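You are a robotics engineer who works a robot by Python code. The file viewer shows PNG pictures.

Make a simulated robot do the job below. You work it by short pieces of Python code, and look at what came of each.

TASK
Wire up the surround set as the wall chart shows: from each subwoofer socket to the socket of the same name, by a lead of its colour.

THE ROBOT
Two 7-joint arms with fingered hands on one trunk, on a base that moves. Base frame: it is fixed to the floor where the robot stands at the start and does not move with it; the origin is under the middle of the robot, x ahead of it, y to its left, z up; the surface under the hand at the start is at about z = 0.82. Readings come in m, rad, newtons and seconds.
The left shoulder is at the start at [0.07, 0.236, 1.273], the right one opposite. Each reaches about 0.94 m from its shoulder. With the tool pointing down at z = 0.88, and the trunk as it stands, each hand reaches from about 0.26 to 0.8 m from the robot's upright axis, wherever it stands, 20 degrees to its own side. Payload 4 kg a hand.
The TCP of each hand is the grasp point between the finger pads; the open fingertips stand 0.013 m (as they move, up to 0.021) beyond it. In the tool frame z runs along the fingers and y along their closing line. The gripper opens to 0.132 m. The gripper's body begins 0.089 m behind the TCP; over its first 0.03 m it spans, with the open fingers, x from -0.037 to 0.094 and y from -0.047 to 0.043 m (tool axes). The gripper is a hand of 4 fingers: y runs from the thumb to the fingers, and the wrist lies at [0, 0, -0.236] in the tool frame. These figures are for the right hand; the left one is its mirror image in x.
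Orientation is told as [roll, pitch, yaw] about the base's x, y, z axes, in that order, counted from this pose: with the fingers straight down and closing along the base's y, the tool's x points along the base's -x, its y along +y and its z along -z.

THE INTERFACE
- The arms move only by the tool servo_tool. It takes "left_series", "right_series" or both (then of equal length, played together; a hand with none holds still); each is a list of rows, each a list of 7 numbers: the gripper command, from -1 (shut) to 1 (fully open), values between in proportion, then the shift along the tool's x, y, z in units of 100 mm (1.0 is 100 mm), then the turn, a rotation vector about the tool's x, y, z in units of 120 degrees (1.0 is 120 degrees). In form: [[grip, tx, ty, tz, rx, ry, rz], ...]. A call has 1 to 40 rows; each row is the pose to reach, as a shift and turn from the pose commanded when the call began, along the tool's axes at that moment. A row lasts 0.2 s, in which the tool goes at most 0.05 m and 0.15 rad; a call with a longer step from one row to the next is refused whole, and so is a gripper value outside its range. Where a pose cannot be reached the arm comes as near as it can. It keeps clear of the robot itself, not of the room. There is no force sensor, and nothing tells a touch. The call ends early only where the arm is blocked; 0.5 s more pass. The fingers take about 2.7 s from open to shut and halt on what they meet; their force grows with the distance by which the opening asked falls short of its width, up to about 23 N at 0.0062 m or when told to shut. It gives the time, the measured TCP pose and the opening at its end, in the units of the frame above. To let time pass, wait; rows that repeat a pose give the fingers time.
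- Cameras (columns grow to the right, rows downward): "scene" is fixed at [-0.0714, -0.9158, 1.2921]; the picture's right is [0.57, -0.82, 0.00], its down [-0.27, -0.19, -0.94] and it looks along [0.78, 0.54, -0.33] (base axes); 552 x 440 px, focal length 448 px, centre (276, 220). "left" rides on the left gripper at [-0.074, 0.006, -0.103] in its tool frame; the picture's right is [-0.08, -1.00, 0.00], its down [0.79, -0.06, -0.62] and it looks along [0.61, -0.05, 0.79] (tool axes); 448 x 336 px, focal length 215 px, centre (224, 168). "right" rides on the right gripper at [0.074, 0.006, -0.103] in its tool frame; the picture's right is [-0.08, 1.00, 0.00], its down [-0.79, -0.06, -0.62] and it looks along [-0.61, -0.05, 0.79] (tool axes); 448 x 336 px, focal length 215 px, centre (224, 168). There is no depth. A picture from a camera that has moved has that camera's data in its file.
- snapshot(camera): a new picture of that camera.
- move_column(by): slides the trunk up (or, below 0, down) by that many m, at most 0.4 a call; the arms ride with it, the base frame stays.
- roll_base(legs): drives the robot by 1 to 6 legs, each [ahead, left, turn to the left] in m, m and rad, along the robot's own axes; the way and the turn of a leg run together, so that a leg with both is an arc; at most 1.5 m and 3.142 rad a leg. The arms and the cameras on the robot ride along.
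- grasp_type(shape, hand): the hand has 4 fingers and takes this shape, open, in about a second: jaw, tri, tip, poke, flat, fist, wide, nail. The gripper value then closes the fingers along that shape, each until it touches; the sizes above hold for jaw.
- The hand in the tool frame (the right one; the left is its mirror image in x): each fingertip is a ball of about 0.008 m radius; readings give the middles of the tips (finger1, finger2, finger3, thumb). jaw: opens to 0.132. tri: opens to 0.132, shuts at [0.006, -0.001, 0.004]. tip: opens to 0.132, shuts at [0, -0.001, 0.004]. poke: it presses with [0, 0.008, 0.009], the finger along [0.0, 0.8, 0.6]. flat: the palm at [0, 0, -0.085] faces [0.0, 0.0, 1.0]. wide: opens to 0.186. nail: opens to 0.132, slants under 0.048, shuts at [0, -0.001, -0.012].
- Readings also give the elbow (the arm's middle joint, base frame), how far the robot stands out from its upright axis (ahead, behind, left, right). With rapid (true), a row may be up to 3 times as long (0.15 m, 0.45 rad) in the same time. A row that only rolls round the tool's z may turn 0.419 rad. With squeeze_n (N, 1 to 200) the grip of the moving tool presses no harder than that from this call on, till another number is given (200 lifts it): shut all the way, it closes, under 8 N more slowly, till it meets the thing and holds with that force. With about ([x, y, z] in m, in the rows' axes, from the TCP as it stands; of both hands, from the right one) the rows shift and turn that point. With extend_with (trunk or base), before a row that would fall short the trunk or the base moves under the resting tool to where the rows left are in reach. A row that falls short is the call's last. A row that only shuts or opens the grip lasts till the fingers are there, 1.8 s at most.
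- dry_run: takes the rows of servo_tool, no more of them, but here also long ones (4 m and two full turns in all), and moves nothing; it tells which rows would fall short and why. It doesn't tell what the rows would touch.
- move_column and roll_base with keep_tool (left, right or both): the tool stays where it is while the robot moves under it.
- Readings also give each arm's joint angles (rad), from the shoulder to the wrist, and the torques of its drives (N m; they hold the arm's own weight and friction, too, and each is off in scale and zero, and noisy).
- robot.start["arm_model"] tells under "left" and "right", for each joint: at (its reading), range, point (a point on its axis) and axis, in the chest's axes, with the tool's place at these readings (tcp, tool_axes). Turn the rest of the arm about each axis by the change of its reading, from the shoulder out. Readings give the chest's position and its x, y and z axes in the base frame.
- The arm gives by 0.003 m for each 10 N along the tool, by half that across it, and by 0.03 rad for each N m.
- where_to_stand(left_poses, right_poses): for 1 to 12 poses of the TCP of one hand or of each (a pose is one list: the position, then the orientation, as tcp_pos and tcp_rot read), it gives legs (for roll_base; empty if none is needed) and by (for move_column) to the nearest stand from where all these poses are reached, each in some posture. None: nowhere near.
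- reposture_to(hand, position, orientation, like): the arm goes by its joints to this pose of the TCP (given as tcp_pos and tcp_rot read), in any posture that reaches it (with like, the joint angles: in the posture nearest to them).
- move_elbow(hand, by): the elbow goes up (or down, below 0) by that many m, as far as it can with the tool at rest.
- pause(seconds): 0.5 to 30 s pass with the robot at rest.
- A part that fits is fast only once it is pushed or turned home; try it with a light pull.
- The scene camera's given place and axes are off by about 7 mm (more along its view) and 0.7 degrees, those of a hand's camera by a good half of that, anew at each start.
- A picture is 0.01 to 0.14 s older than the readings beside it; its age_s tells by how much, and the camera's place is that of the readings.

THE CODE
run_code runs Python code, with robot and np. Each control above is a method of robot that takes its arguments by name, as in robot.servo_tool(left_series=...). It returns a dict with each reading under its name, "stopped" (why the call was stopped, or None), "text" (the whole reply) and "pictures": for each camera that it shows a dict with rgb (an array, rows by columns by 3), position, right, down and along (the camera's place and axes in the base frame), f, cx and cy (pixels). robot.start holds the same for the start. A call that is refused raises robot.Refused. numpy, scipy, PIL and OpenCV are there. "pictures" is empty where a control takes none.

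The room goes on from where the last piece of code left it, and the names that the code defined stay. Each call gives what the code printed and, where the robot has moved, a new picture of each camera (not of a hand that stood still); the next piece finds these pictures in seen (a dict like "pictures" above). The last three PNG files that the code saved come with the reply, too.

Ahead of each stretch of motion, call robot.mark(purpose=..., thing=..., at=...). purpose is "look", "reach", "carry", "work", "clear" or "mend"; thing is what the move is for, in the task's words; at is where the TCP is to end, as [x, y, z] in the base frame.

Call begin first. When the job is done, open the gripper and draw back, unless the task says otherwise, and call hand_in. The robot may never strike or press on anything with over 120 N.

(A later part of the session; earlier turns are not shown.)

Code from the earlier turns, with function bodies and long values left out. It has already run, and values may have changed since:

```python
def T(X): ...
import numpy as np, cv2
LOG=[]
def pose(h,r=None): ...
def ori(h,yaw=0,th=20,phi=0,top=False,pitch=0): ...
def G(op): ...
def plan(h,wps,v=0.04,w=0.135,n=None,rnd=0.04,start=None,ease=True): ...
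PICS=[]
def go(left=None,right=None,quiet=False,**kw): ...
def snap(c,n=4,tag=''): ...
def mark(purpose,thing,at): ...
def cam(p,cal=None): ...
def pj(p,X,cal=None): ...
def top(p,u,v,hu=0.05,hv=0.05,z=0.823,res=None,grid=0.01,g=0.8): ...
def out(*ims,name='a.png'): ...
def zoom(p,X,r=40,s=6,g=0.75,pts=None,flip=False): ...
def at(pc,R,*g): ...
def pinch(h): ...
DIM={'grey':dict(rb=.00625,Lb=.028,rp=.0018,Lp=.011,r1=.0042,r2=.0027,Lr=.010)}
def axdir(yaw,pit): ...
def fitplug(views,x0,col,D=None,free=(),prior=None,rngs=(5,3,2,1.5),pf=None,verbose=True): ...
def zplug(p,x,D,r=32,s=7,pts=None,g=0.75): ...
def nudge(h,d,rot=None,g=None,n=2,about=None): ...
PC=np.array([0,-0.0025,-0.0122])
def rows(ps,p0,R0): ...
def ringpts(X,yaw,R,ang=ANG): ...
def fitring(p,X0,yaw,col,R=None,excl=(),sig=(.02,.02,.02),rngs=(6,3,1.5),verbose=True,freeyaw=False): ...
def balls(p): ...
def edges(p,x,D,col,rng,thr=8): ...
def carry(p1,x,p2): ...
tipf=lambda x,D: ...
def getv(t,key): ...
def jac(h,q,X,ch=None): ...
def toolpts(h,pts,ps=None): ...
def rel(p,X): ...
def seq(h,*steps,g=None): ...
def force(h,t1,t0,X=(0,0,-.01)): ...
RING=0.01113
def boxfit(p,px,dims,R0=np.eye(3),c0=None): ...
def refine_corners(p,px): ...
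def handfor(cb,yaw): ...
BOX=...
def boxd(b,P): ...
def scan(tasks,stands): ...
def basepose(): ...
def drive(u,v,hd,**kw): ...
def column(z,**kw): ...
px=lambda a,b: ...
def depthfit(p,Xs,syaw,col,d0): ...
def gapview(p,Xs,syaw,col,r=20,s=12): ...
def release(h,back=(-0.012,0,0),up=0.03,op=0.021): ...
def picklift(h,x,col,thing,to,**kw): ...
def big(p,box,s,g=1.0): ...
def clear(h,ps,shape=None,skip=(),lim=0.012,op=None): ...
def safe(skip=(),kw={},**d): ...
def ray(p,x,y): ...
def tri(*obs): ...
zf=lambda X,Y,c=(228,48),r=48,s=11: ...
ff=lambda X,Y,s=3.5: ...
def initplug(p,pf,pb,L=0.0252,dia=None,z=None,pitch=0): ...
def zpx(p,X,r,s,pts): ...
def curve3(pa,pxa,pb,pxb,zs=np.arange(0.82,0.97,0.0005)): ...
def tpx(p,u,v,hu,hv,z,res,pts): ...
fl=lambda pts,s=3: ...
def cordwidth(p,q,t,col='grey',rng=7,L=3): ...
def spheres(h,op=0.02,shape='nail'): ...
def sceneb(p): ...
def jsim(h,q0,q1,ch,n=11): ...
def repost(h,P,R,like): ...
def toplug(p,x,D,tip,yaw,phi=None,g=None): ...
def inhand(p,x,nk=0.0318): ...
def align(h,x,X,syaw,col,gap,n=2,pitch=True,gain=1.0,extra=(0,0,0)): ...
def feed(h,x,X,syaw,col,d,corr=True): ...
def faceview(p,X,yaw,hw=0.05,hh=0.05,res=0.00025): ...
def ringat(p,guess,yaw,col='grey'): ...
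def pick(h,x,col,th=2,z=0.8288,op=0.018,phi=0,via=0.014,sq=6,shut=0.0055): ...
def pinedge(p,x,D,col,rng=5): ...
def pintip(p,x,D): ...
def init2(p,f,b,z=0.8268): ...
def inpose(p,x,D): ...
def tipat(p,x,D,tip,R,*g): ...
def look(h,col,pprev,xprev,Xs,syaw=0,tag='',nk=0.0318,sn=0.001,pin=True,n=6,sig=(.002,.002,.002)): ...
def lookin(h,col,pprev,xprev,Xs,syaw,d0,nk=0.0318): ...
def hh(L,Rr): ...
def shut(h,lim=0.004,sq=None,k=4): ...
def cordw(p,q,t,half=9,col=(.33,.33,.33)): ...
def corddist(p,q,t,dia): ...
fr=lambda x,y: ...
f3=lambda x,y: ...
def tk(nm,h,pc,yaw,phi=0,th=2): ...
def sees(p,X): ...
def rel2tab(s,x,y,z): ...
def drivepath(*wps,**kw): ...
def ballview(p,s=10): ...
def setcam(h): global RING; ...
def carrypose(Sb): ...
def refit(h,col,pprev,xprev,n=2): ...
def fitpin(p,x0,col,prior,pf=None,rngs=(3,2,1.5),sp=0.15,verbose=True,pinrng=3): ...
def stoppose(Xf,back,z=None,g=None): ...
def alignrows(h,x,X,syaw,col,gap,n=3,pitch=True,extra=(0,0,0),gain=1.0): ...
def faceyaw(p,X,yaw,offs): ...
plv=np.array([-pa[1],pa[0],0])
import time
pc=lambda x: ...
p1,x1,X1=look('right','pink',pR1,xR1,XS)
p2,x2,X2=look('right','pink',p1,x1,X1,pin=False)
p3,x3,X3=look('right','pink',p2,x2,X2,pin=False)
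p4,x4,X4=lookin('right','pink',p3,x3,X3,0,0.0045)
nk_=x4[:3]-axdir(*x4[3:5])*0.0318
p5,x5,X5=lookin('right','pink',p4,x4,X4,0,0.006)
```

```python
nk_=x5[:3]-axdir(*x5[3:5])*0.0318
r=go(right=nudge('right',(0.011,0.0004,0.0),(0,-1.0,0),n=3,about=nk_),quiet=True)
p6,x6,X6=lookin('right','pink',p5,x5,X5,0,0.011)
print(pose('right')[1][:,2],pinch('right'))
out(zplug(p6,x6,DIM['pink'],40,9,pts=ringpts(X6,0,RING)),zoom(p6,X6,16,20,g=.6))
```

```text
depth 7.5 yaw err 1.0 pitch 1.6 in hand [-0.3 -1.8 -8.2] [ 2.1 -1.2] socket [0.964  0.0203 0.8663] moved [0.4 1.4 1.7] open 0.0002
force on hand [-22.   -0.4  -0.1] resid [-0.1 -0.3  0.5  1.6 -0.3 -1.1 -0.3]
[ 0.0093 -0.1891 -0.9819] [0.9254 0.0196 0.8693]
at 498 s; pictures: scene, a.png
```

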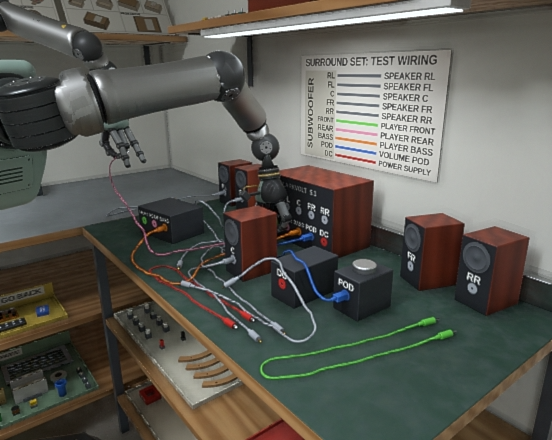

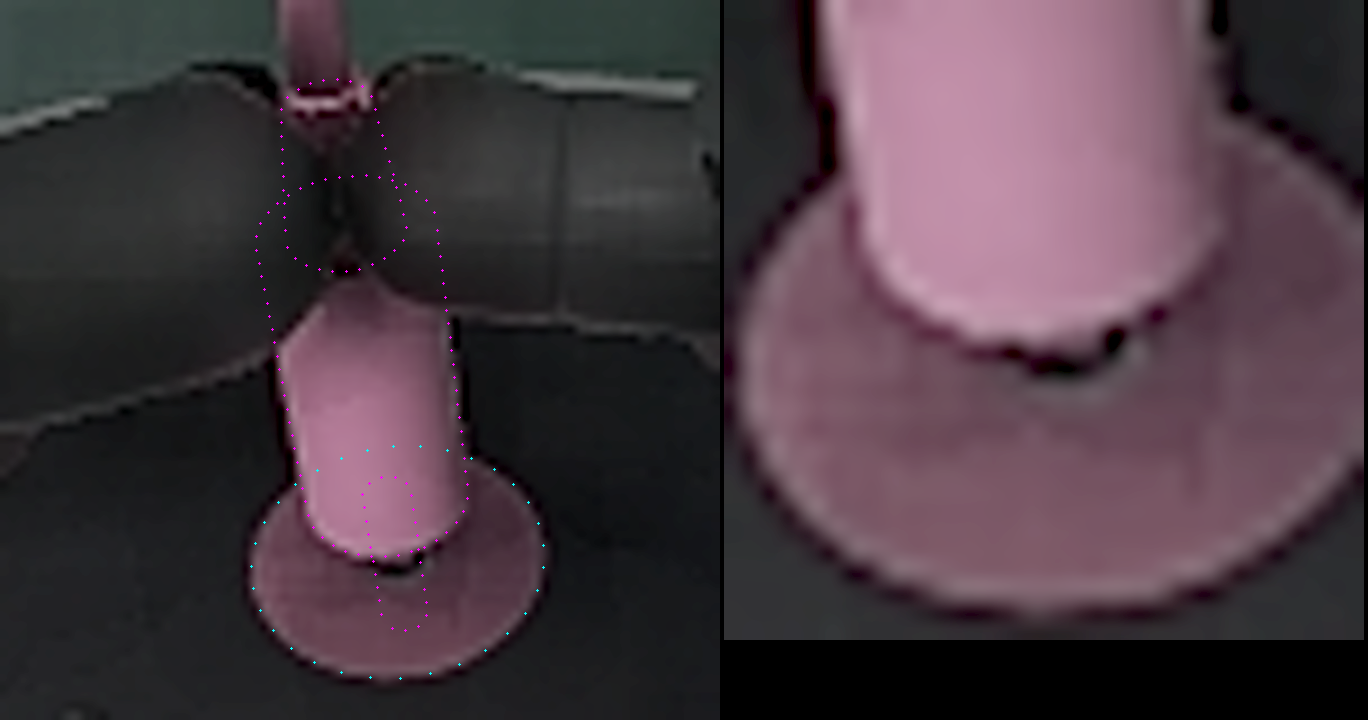

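```python
r=go(right=seq('right',(0,0.0006,0.0008),(0,0.0010,0.0015)),quiet=True)
p7,x7,X7=lookin('right','pink',p6,x6,X6,0,0.011)
print(pose('right')[1][:,2],pinch('right'))
out(zplug(p7,x7,DIM['pink'],40,9,pts=ringpts(X7,0,RING)),zoom(p7,X7,16,20,g=.6))
```

```text
depth 8.0 yaw err 0.4 pitch 1.5 in hand [-0.2 -3.  -6.1] [ 1.6 -0.9] socket [0.9628 0.0188 0.865 ] moved [-1.2 -1.5 -1.3] open 0.0002
force on hand [-22.7  -1.1  -1.7] resid [ 0.3  1.2  0.9  3.5 -0.  -1.6  0.2]
[ 0.0113 -0.1892 -0.9819] [0.9248 0.0201 0.87  ]
at 498 s; pictures: scene, a.png
```

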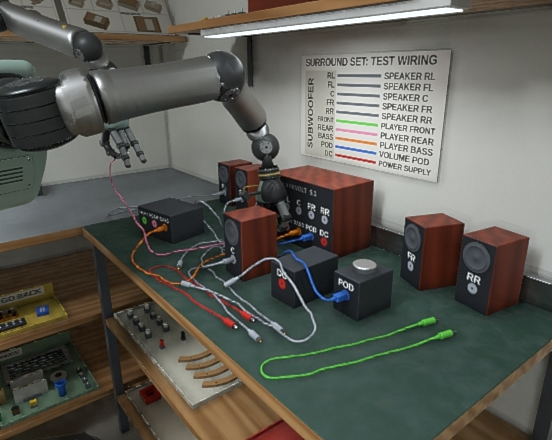

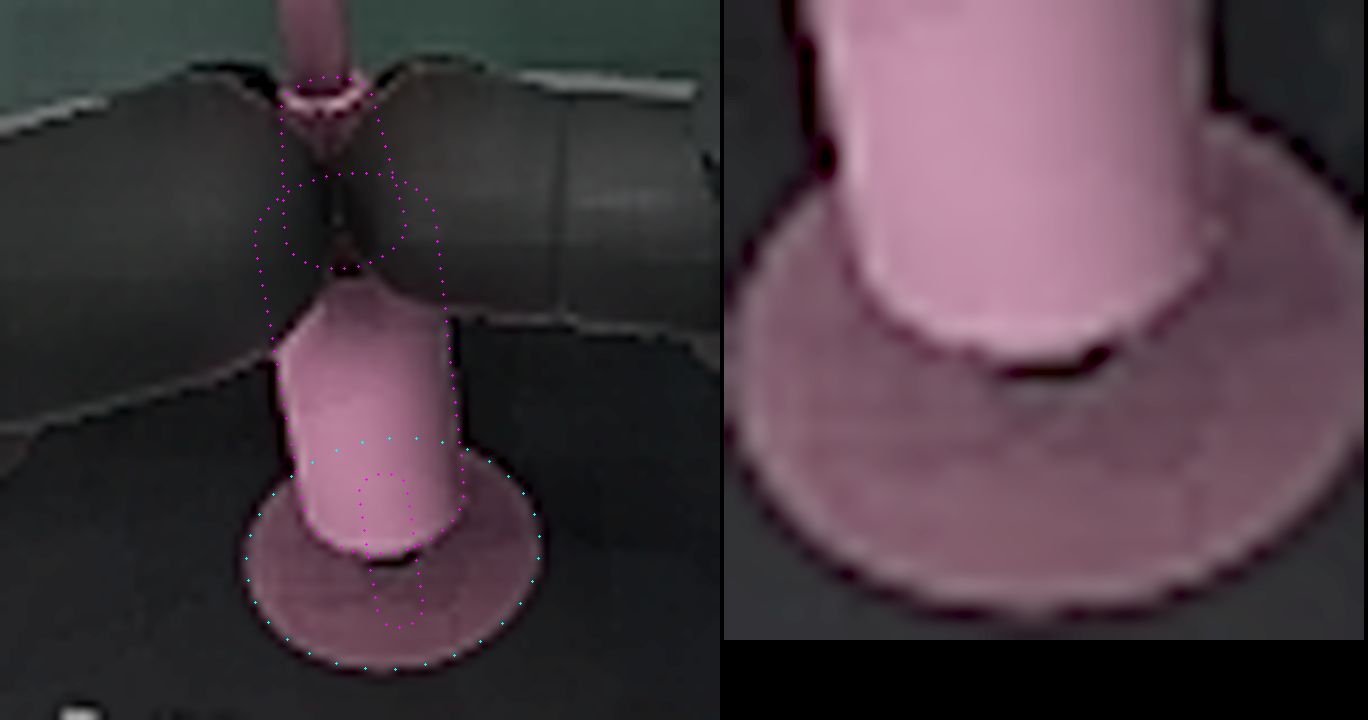

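```python
ims=[]
for i in (273,274,275,276):
    p=PICS[i];ims.append(zoom(p,np.array([0.955,-0.031,0.865]),32,6,g=.6))
out(*ims)
out(zoom(p7,np.array([0.955,0.02,0.865]),32,6,g=.6),big(p7,(0,100,448,336),2,0.5),name='b.png')
import re
tt=[float(getv(t,'time')) if 'time' in t else -1 for t in LOG]
ix=[i for i,t in enumerate(tt) if 409.9<t<415.7]
for i in ix: print(tt[i],T(getv(LOG[i],'right_tcp_pos')).round(4),end=' ');force('right',LOG[i],LOG[ix[0]],(-.04,0,-.01))
```

```text
410.2 [ 0.9122 -0.0279  0.8576] force on hand [0. 0. 0.] resid [0. 0. 0. 0. 0. 0. 0.]
411.2 [ 0.9202 -0.0299  0.8558] force on hand [-3.7 -0.   0.6] resid [ 0.1  0.6  0.2  0.2 -0.1 -0.2 -1.4]
412.3 [ 0.926  -0.0292  0.8563] force on hand [-10.8  -0.1   0.9] resid [ 0.6  2.1  0.3  1.4  0.2 -0.3 -0.9]
413.1 [ 0.9296 -0.0304  0.8563] force on hand [-15.8  -1.3  -0.1] resid [ 1.1  1.7 -0.9 -0.2  0.5  0.8 -1.1]
413.7 [ 0.9301 -0.0278  0.8553] force on hand [-16.6  -2.2  -2. ] resid [ 0.6  1.  -0.9 -1.8  0.5  1.5 -0.3]
414.2 [ 0.9301 -0.0279  0.8554] force on hand [-20.2  -1.7  -3.2] resid [ 0.3  0.6 -0.3 -1.   0.2  0.8 -0.3]
415.2 [ 0.9299 -0.0287  0.8561] force on hand [-0.2 -1.7 -1. ] resid [ 0.6 -0.5 -1.  -0.   0.2  0.2 -0. ]
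415.6 [ 0.9295 -0.0287  0.8565] force on hand [ 3.4 -2.1 -2.1] resid [ 0.4 -0.1 -0.6 -0.2  0.1  0.2 -0.3]
at 498 s; pictures: a.png, b.png
```

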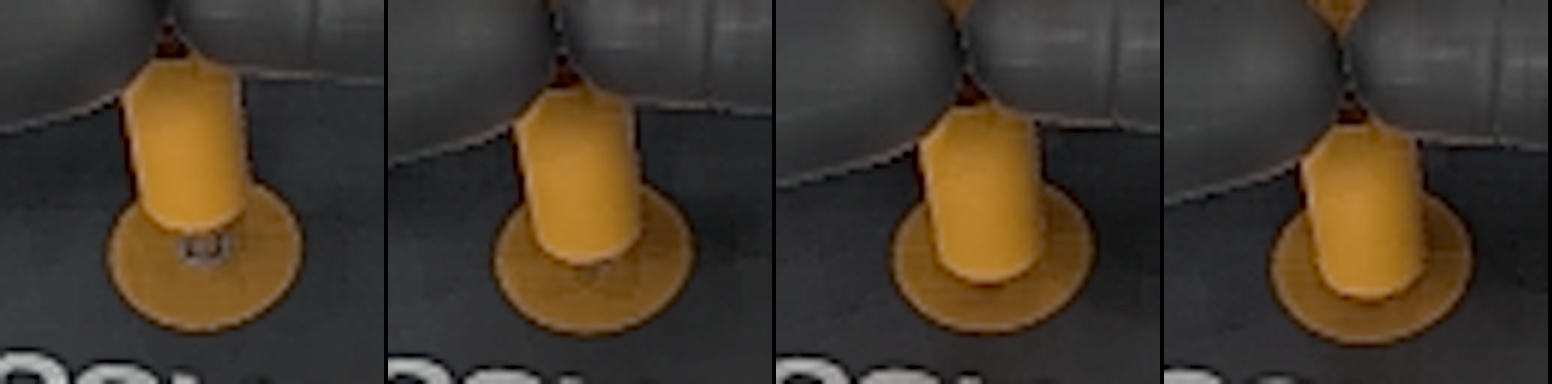

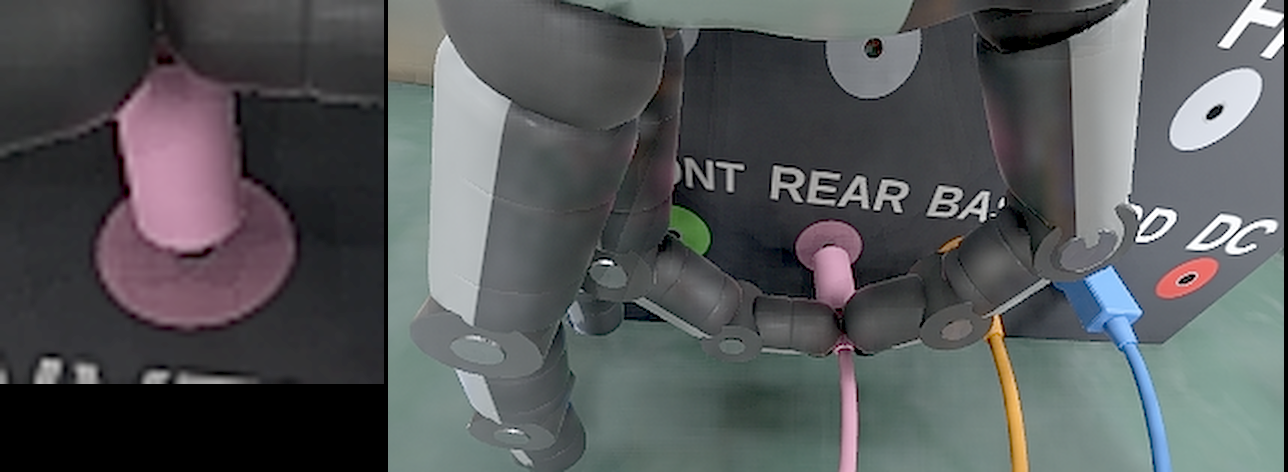

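```python
r=go(right=seq('right',(0.001,0,-0.0016),(0.002,-0.0005,-0.003),(0.003,-0.0005,-0.0015)),quiet=True)
p8,x8,X8=lookin('right','pink',p7,x7,X7,0,0.012)
print(pose('right')[1][:,2],pinch('right'))
out(zplug(p8,x8,DIM['pink'],40,9,pts=ringpts(X8,0,RING)),zoom(p8,X8,16,20,g=.6))
```

```text
depth 8.8 yaw err -0.1 pitch 2.1 in hand [-0.7 -2.7 -9.5] [ 1.1 -1.3] socket [0.9664 0.0207 0.8665] moved [3.6 1.8 1.5] open 0.0002
force on hand [-26.7  -1.1   2.7] resid [ 0.7  0.6 -0.   2.9 -0.  -1.3 -0.7]
[ 0.0121 -0.1882 -0.9821] [0.9287 0.0214 0.8678]
at 499 s; pictures: scene, right, a.png
```

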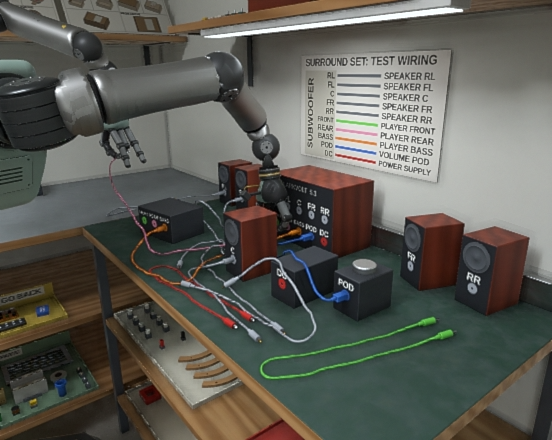

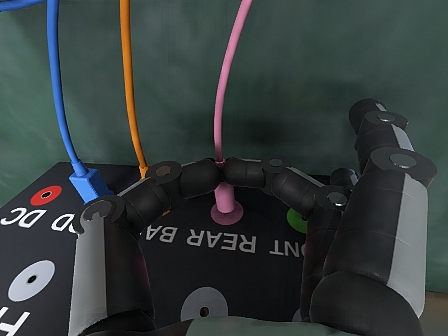

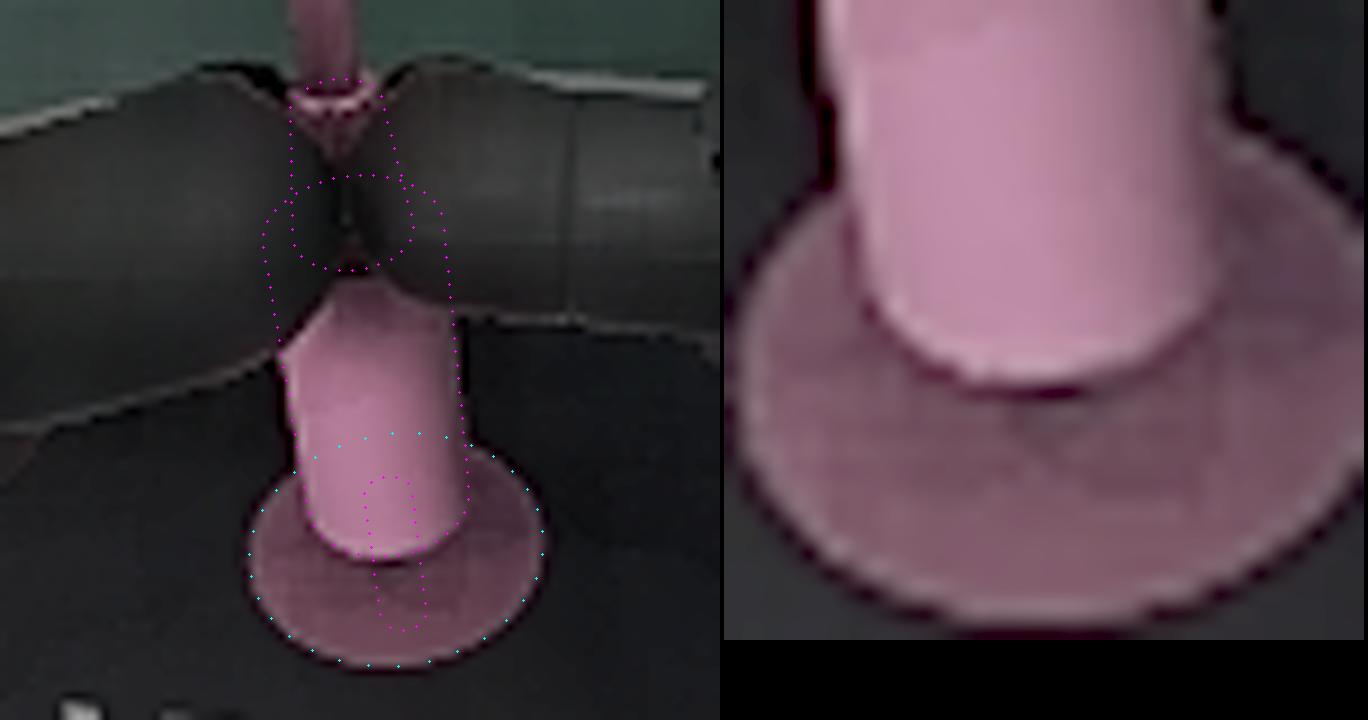

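```python
def infit(p,col,Xs,syaw,d0):
    D=DIM[col];X=ringat(p,Xs,syaw,col);X=ringat(p,X,syaw,col);a=axdir(syaw,0);l=np.array([-a[1],a[0],0])
    def pf(x):
        ax=axdir(*x[3:5]);m=x[:3]+ax*((X-x[:3])@a)/(ax@a)-X
        return np.r_[m@l/.0003,m[2]/.0003]
    x,_=fitplug([p],np.r_[X+a*(d0-D['Lp']),syaw,0],col,prior=[.006,.006,.006,.15,.15],pf=pf,rngs=(4,2,1.5),verbose=False)
    o,M=cam(p);P,R=p['pose'];cpos=np.array([0.074 if p['cam']=='right' else -0.074,0.006,-0.103]);pcw=o+R@(PC-cpos)
    print(p['id'],'depth %.1f'%((tipf(x,D)-X)@a*1e3),'yaw %.1f pitch %.1f'%tuple(np.degrees([x[3]-syaw,x[4]])),'ring',X.round(4),'pinch-ring',(np.array([(pcw-X)@a,(pcw-X)@l,(pcw-X)[2]])*1e3).round(1),'hand yaw %.1f'%np.degrees(np.arctan2(-R[1,0],-R[0,0]) if p['cam']=='right' else np.arctan2(R[1,0],R[0,0])))
    return x,X
for i,d in zip((273,274,275,276,277,278),(.005,.009,.013,.013,.013,.013)): infit(PICS[i],'orange',np.array([0.964,-0.03,0.865]),0,d)
for p in (p4,p5,p6,p7,p8): infit(p,'pink',np.array([0.964,0.02,0.865]),0,0.007)
p9=snap('right',4);infit(p9,'pink',np.array([0.964,0.02,0.865]),0,0.008);
```

```text
273 depth 4.2 yaw 1.3 pitch 1.5 ring [ 0.9632 -0.0306  0.8656] pinch-ring [-43.6  -0.3   4.5] hand yaw -0.6
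274 depth 8.9 yaw 1.3 pitch 1.6 ring [ 0.9636 -0.0312  0.8648] pinch-ring [-38.2  -0.3   4.1] hand yaw -0.6
275 depth 12.4 yaw 0.6 pitch 3.1 ring [ 0.9638 -0.03    0.8644] pinch-ring [-34.8   0.4   3.6] hand yaw -0.5
276 depth 13.5 yaw 0.6 pitch 3.8 ring [ 0.965  -0.0306  0.8652] pinch-ring [-33.7   0.5   3.6] hand yaw -0.3
277 depth 13.4 yaw 0.6 pitch 2.4 ring [ 0.965  -0.0307  0.865 ] pinch-ring [-34.1   0.4   3.6] hand yaw -0.3
278 depth 13.6 yaw -1.5 pitch 2.3 ring [ 0.963  -0.0298  0.8665] pinch-ring [-34.1   1.6   4.4] hand yaw -0.3
344 depth 8.7 yaw 0.0 pitch 4.1 ring [0.9638 0.0208 0.8656] pinch-ring [-43.8  -0.3   1.3] hand yaw -1.3
345 depth 6.3 yaw 0.9 pitch 0.7 ring [0.9636 0.019  0.8646] pinch-ring [-40.3  -0.6   3.9] hand yaw -1.5
346 depth 7.2 yaw 0.9 pitch 1.0 ring [0.964  0.0203 0.8663] pinch-ring [-38.1  -0.9   3.7] hand yaw -1.3
347 depth 8.0 yaw 0.5 pitch 1.4 ring [0.9628 0.0188 0.865 ] pinch-ring [-37.3  -0.6   4.1] hand yaw -1.3
348 depth 8.5 yaw -0.2 pitch 0.9 ring [0.9664 0.0207 0.8665] pinch-ring [-37.   -0.2   3.2] hand yaw -1.4
349 depth 8.6 yaw -0.1 pitch 1.0 ring [0.9664 0.0207 0.8665] pinch-ring [-37.   -0.2   3.2] hand yaw -1.4
at 499 s; pictures: none, as the robot has not moved
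```

```python
r=go(right=seq('right',(0.0005,0.0018,0.0006),(0.001,0,0.0012),(0.0015,-0.0022,0.0006),(0.002,-0.0008,0.0006)),quiet=True,squeeze_n=16)
p9,x9,X9=lookin('right','pink',p8,x8,X8,0,0.012)
print(pose('right')[1][:,2],pinch('right'));infit(p9,'pink',X9,0,0.011)
out(zplug(p9,x9,DIM['pink'],40,9,pts=ringpts(X9,0,RING)),zoom(p9,X9,16,20,g=.6))
```

```text
depth 9.2 yaw err -0.4 pitch 1.2 in hand [-0.6 -0.9 -5.9] [ 0.7 -0.3] socket [0.9687 0.0212 0.8649] moved [ 2.3  0.5 -1.6] open 0.0002
force on hand [-24.1   0.9  -1.4] resid [ 1.1  2.2  0.1  3.1  0.3 -0.9 -0.7]
[ 0.0138 -0.1892 -0.9818] [0.9313 0.0208 0.8707]
350 depth 9.2 yaw -0.4 pitch 0.9 ring [0.9687 0.0212 0.8649] pinch-ring [-36.6  -0.3   4. ] hand yaw -1.2
at 500 s; pictures: scene, a.png
```

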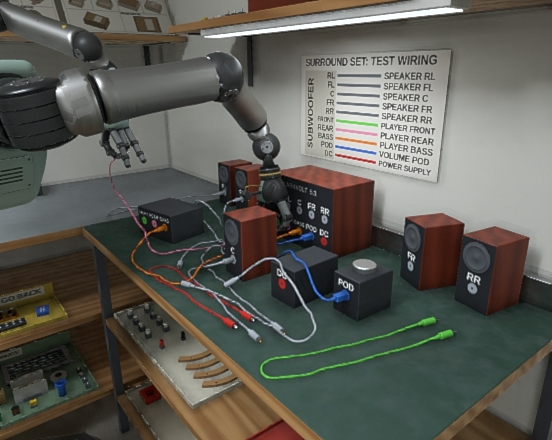

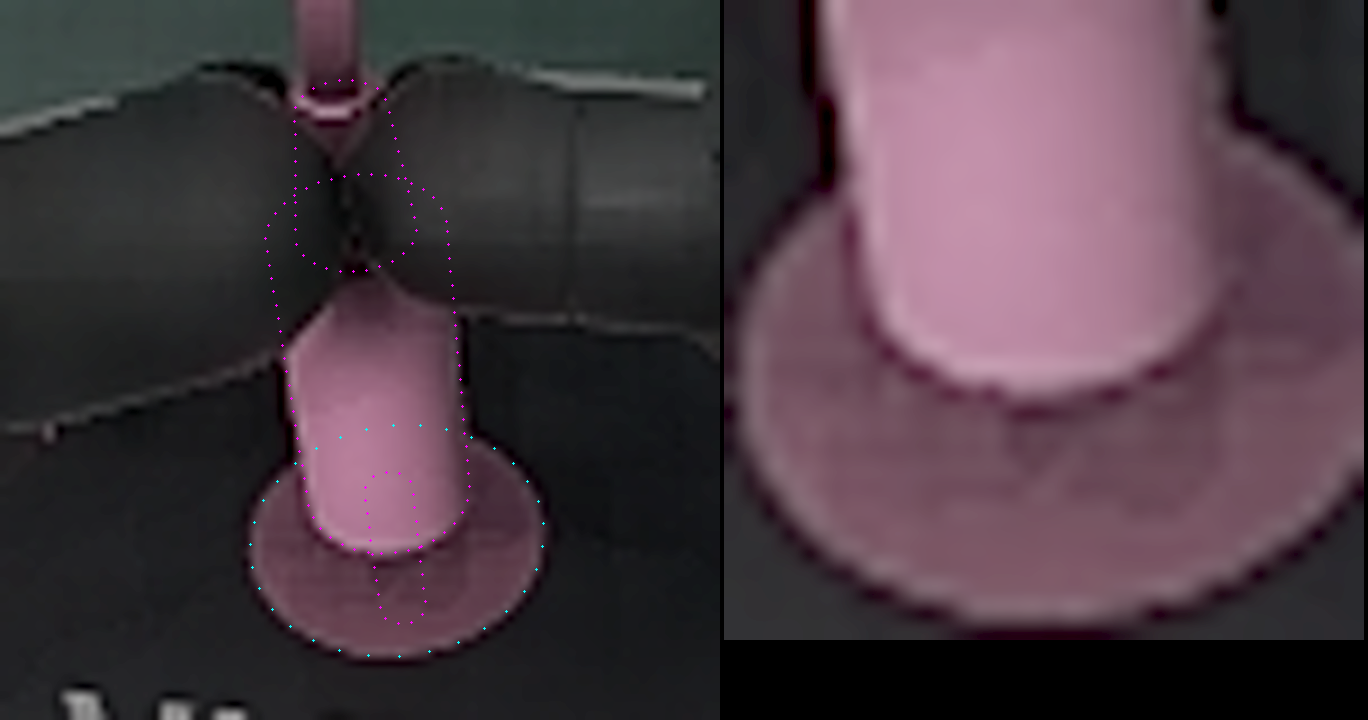

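```python
nk_=x9[:3]-axdir(*x9[3:5])*0.0318
r=go(right=nudge('right',(-0.0005,0,0.0),(0,-3.2,0),n=3,about=nk_),quiet=True)
p10,x10,X10=lookin('right','pink',p9,x9,X9,0,0.013)
print(pose('right')[1][:,2],pinch('right'));infit(p10,'pink',X10,0,0.013)
out(zplug(p10,x10,DIM['pink'],40,9,pts=ringpts(X10,0,RING)),zoom(p10,X10,16,20,g=.6))
```

```text
depth 12.5 yaw err 0.7 pitch 0.6 in hand [-1.1 -3.6 -7.4] [2.5 2.7] socket [0.9683 0.0209 0.8656] moved [-0.4 -0.2  0.8] open 0.0002
force on hand [-14.2   1.2  -1.3] resid [-0.1 -0.1  0.5  2.8 -0.4 -1.8 -1. ]
[ 0.0596 -0.1893 -0.9801] [0.9336 0.0223 0.8698]
351 depth 12.6 yaw 0.9 pitch 1.0 ring [0.9683 0.0209 0.8656] pinch-ring [-33.5  -0.7   4.5] hand yaw -1.3
at 501 s; pictures: scene, right, a.png
```

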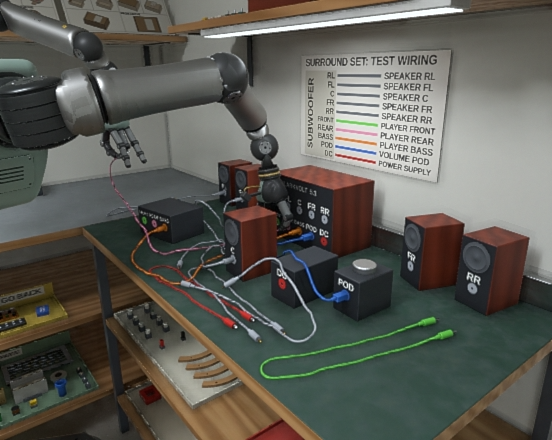

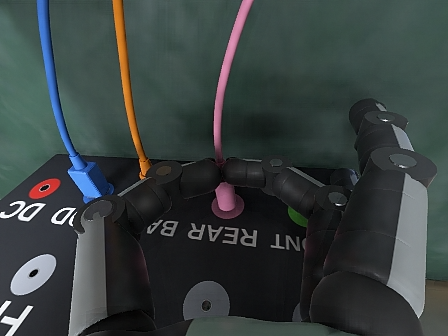

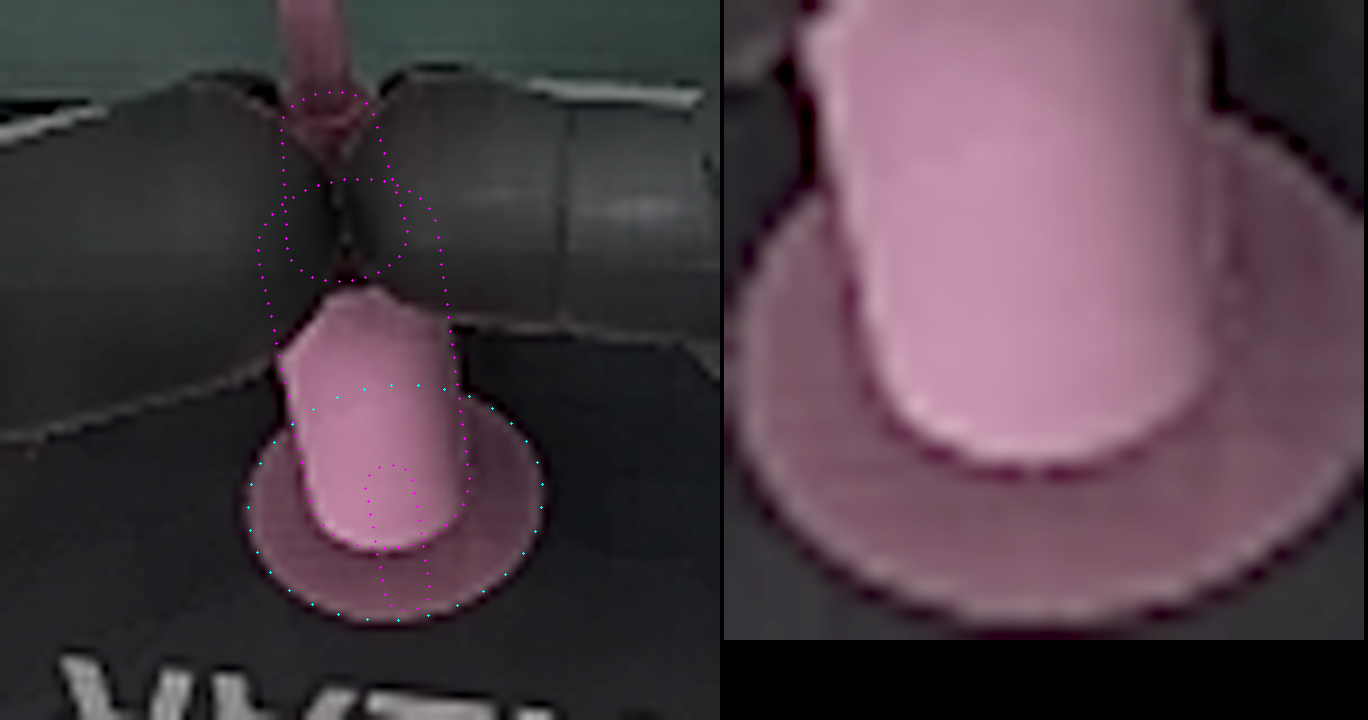

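```python
nk_=x10[:3]-axdir(*x10[3:5])*0.0318
r=go(right=nudge('right',(0.003,0,-0.0004),(0,-3.0,0),n=3,about=nk_),quiet=True)
p11,x11,X11=lookin('right','pink',p10,x10,X10,0,0.0138)
print(pose('right')[1][:,2],pinch('right'));infit(p11,'pink',X11,0,0.0138)
out(zplug(p11,x11,DIM['pink'],40,9,pts=ringpts(X11,0,RING)),zoom(p11,X11,16,20,g=.6))
```

```text
depth 12.7 yaw err 0.9 pitch 2.0 in hand [-1.2 -3.5 -6.6] [2.7 3.8] socket [0.9682 0.0208 0.8653] moved [-0.1 -0.1 -0.3] open 0.0002
force on hand [-21.9   1.6  -0.5] resid [-1.  -0.2  1.5  2.9 -0.4 -2.   0.9]
[ 0.104  -0.1948 -0.9753] [0.9334 0.0223 0.8694]
352 depth 12.9 yaw 1.6 pitch 3.6 ring [0.9682 0.0208 0.8653] pinch-ring [-33.7  -0.6   3.6] hand yaw -1.1
at 502 s; pictures: scene, a.png
```

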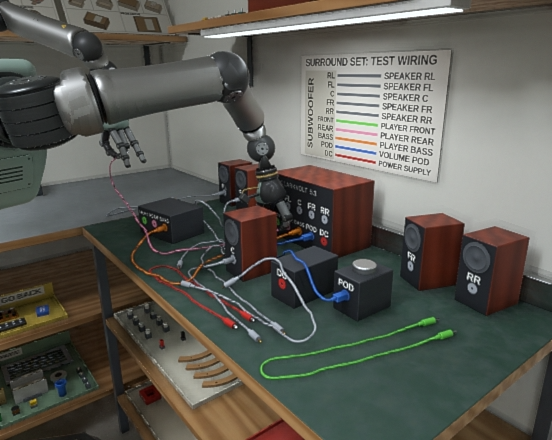

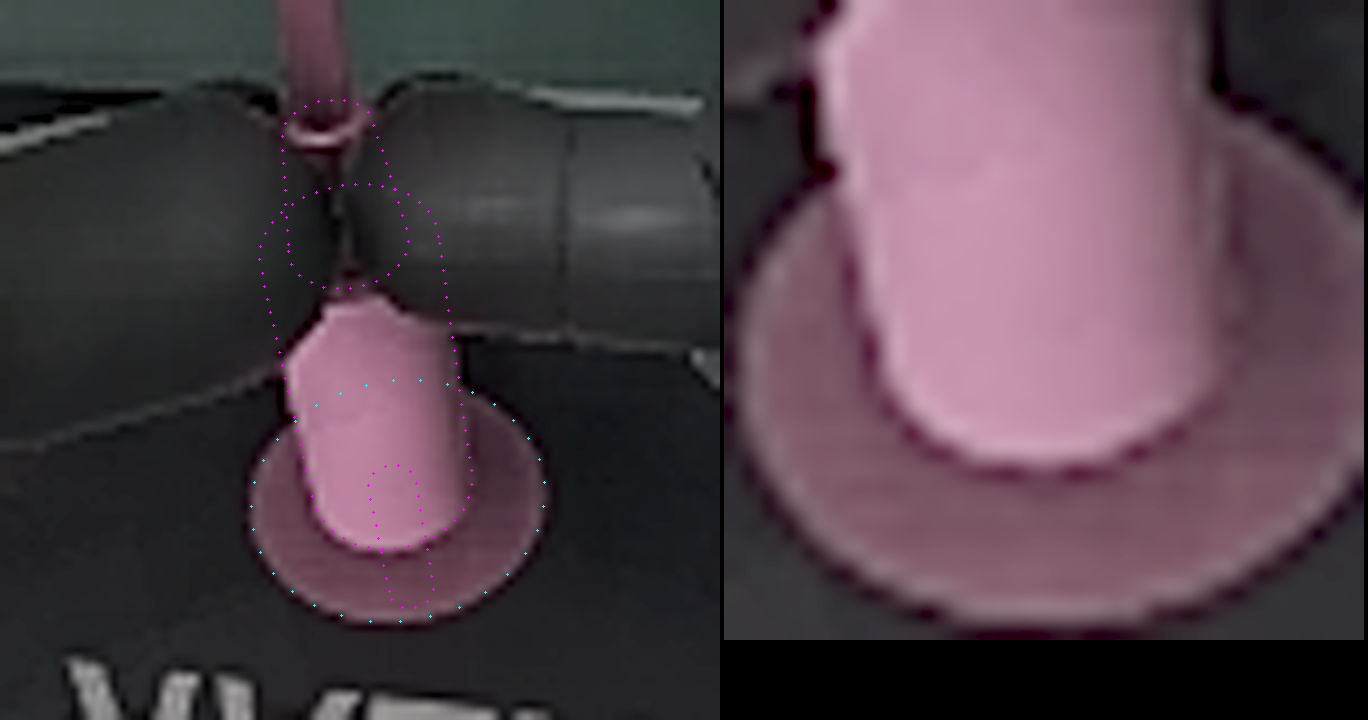

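```python
r=go(right=seq('right',(-0.005,0,0),(-0.009,0,0),(-0.0125,0,0)),quiet=True,squeeze_n=12)
p12,x12,X12=lookin('right','pink',p11,x11,X11,0,0.0135)
infit(p12,'pink',X12,0,0.0138)
out(zplug(p12,x12,DIM['pink'],40,9,pts=ringpts(X12,0,RING)),zoom(p12,X12,16,20,g=.6))
```

```text
depth 12.6 yaw err 0.0 pitch 0.9 in hand [-2.2 -4.  -8.4] [2.4 5.9] socket [0.9684 0.0205 0.8673] moved [ 0.2 -0.4  2. ] open 0.0002
force on hand [ 5.5  1.2 -1.4] resid [-1.1  1.8  2.1  2.7 -0.1 -1.6  0.8]
353 depth 12.8 yaw 0.4 pitch 1.7 ring [0.9684 0.0205 0.8673] pinch-ring [-34.2  -0.5   4.6] hand yaw -1.2
at 503 s; pictures: scene, a.png
```

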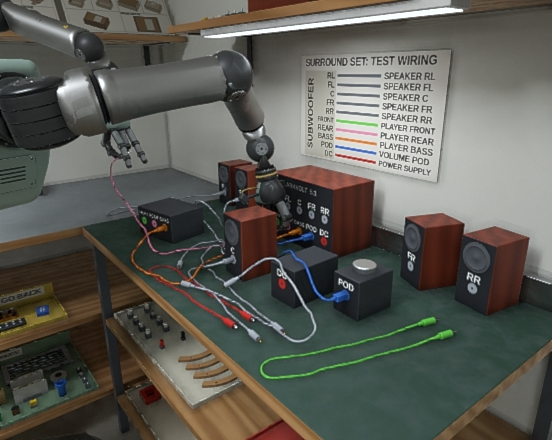

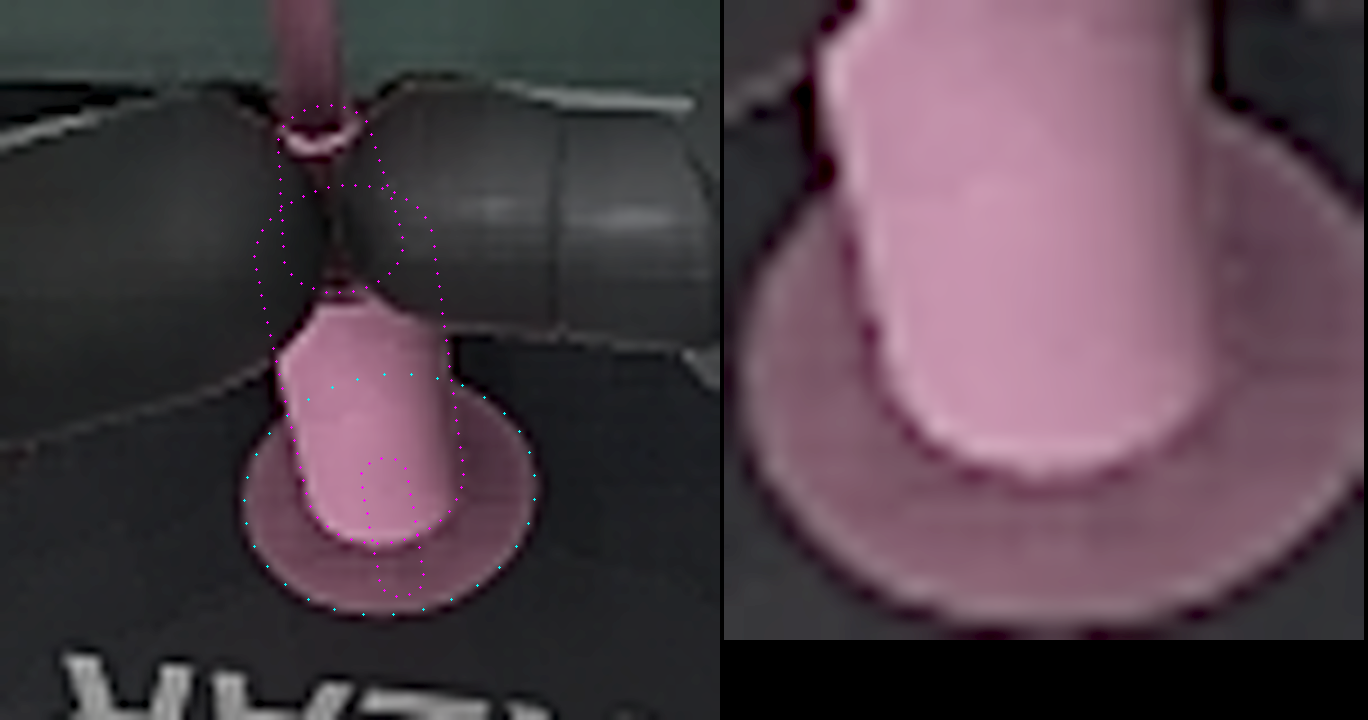

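```python
mark('clear','pink plug in subwoofer REAR',[0.915,0.03,0.90])
r=go(right=release('right',back=(-0.010,0,0),up=0.035),quiet=True)
time.sleep(.3);p=snap('right',8,'released');ps_=snap('scene',3)
x,X=infit(p,'pink',X12,0,0.0138);xo,Xo=infit(p,'orange',X12-[0,0.05,0],0,0.0138)
out(gapview(p,X,0,'pink'),gapview(p,Xo,0,'orange'),big(p,(0,0,448,336),1.8,0.7))
out(big(ps_,(60,120,420,400),3.5,0.8)[::-1,::-1].copy(),name='s.png')
```

```text
354 depth 12.9 yaw -0.8 pitch -0.4 ring [0.969  0.0209 0.8668] pinch-ring [-50.5   4.4  37.5] hand yaw -1.4
354 depth 13.7 yaw -2.6 pitch 5.2 ring [ 0.9684 -0.0295  0.8673] pinch-ring [-49.9  54.8  37. ] hand yaw -1.4
at 505 s; pictures: scene, right, a.png, s.png
```

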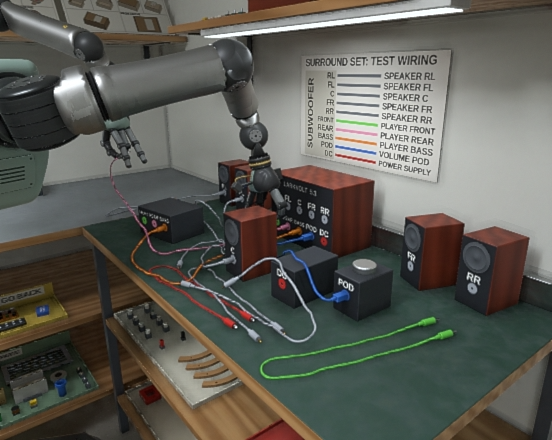

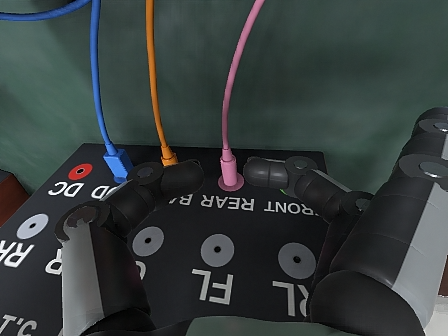

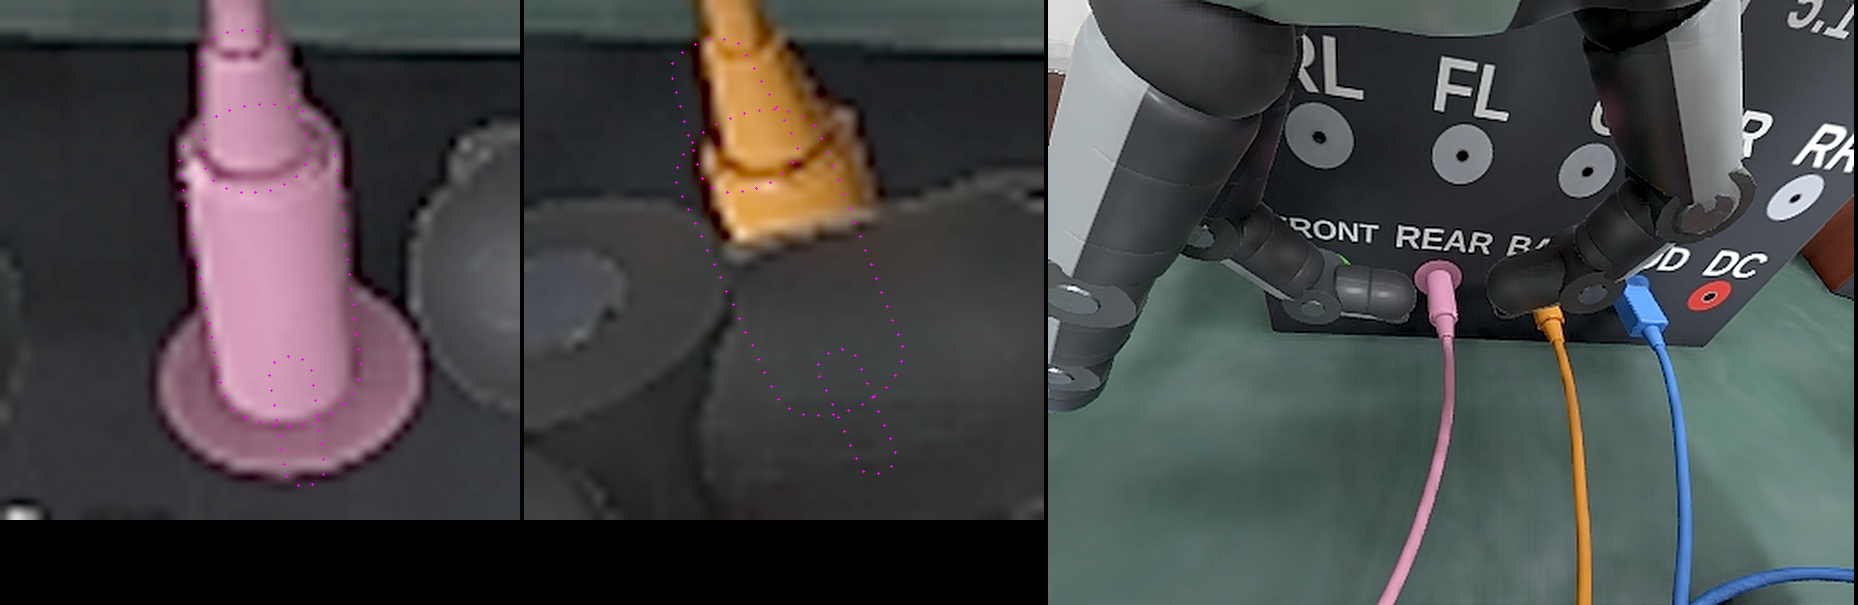

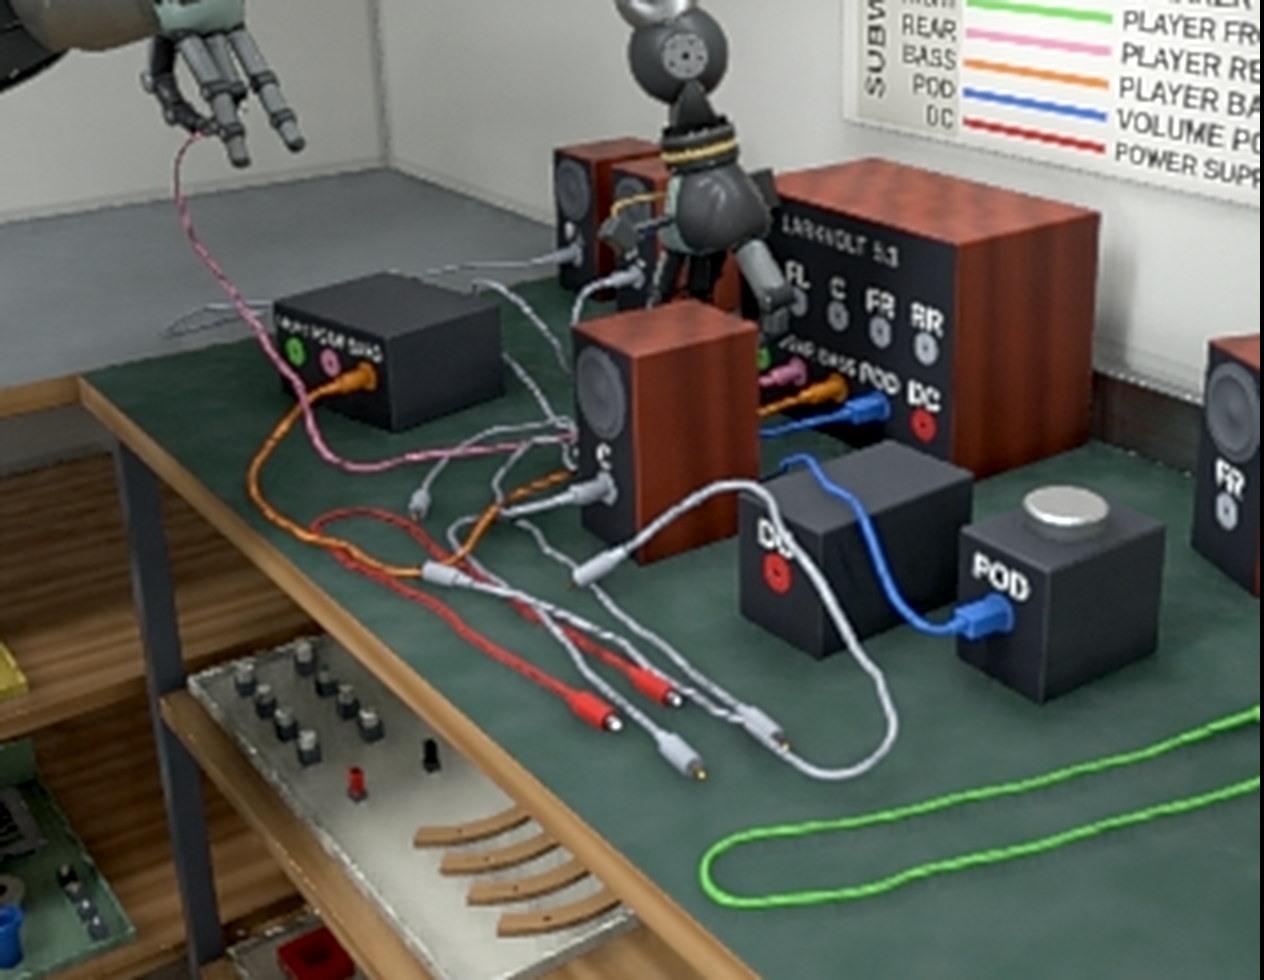

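```python
print([(p['id'],p['cam'],p['t']) for p in PICS[279:284]])
po=[q for q in PICS[279:284] if q['cam']=='right'][1]
xo,Xo=infit(po,'orange',np.array([0.964,-0.03,0.865]),0,0.0138)
depthfit(po,Xo,0,'orange',0.0138);depthfit(p,X,0,'pink',0.0138)
out(gapview(po,Xo,0,'orange'),gapview(p,X,0,'pink'),zoom(po,Xo-[.012,0,0],20,12,g=.6),zoom(p,X-[.012,0,0],20,12,g=.6))
```

```text
[(279, 'right', 415.6), (280, 'left', 415.6), (281, 'scene', 415.6), (282, 'left', 415.6), (283, 'left', 419.6)]
Traceback (most recent call last):
  File "code319", line 2, in <module>
    po=[q for q in PICS[279:284] if q['cam']=='right'][1]
       ~~~~~~~~~~~~~~~~~~~~~~~~~~~~~~~~~~~~~~~~~~~~~~~^^^
IndexError: list index out of range
at 505 s; pictures: none, as the robot has not moved
```

```python
Xo=np.array([0.964,-0.03,0.865]);ims=[]
for q in PICS[284:]:
    if q['cam']=='scene': continue
    c=pj(q,Xo);o,M=cam(q);d=np.linalg.norm(o-Xo)
    if 10<c[0]<438 and 10<c[1]<326 and d<0.42 and (Xo-o)@M[:,2]>0: print(q['id'],q['cam'],q['t'],c.round(),round(d,3))
q=p1;Xq=np.array([0.9645,-0.0302,0.8658]);xo,Xo=infit(q,'orange',Xq,0,0.0138)
out(gapview(q,Xo,0,'orange'),zoom(q,Xo-[.012,0,0],20,12,g=.6),zoom(p,X-[.012,0,0],20,12,g=.6))
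```

```text
341 right 492.6 [162. 226.] 0.177
342 right 493.7 [157. 225.] 0.171
343 right 494.5 [159. 222.] 0.167
344 right 495.5 [157. 217.] 0.165
345 right 496.6 [161. 210.] 0.164
346 right 497.5 [159. 205.] 0.164
347 right 498.1 [160. 207.] 0.163
348 right 498.9 [157. 201.] 0.162
349 right 498.9 [157. 201.] 0.162
350 right 500.0 [154. 200.] 0.16
351 right 501.0 [156. 194.] 0.159
352 right 502.0 [156. 194.] 0.16
353 right 502.8 [158. 191.] 0.161
354 right 505.1 [173. 173.] 0.193
341 depth 13.0 yaw -3.1 pitch 0.2 ring [ 0.9645 -0.0294  0.8657] pinch-ring [-59.   50.    1.5] hand yaw -0.5
at 505 s; pictures: a.png
```

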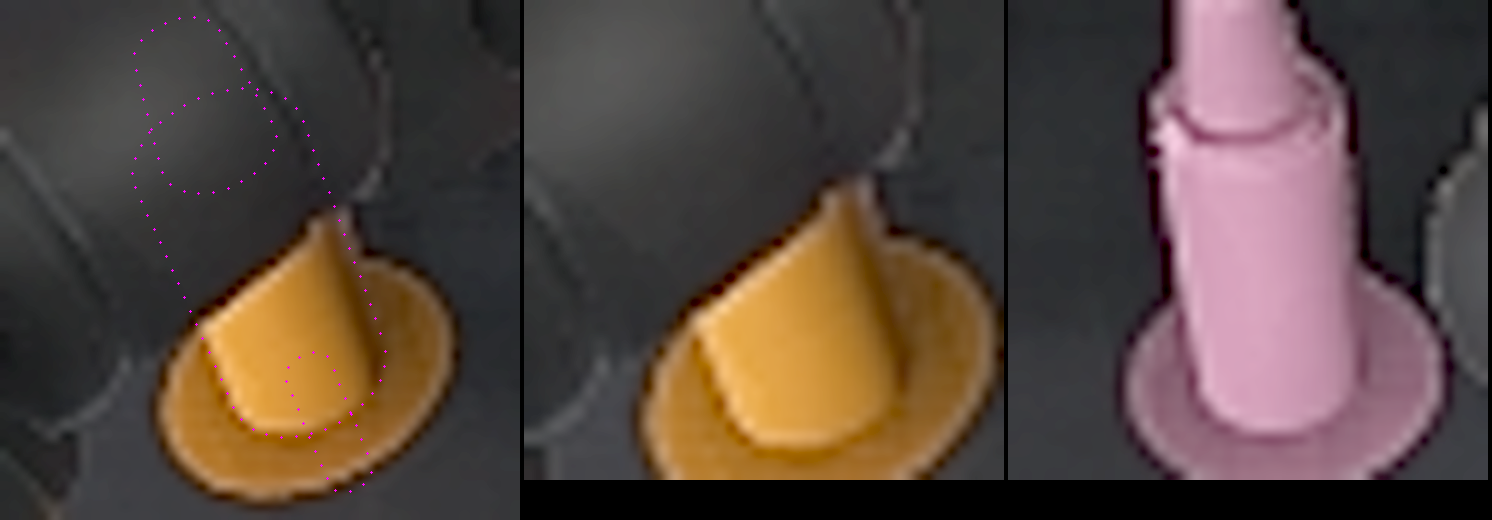

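```python
BOX['sub']=(1.046,-0.0275,0.151,0.258,0.189,0)
XfR=np.array([0.8075,0.2655,0.862])+0.05*plv
Pb,Rb,gb=stoppose(XfR,0.02);print(Pb+Rb@PC)
Rr=plan('right',[at((0.90,0.06,0.97),ori('right',3,2,4),G(0.021)),(Pb+[0,-0.01,0.125],Rb,G(0.021))],v=0.03)
mark('reach','player',list(Pb+[0,-0.01,0.125]));hh([pose('left')+(-1,)],Rr)
r=safe(right=Rr)
time.sleep(.3);pr_=snap('right',4);ps_=snap('scene',3);pl_=snap('left',3)
out(top(pr_,0.80,0.15,0.17,0.17,z=0.825,grid=0.02),top(sceneb(ps_),0.72,0.15,0.17,0.17,z=0.825,grid=0.02))
```

```text
[0.868  0.2221 0.8608]
hands apart 0.127 at row 9 (spare-cam)
right 10 rows; near: 
t 508.2 rows 10 err mm [-0.  -0.1  0.4] deg [-0.2  -0.46 -0.19]
right tcp [0.8664 0.2142 0.974 ] z [-0.078 -0.02  -0.997] y [-0.184  0.983 -0.005] open 0.0216 q [ 1.97  0.22 -2.18  1.19 -1.28  0.61  1.03] elbow [0.69 0.01 1.34]
at 508 s; pictures: scene, right, a.png
```

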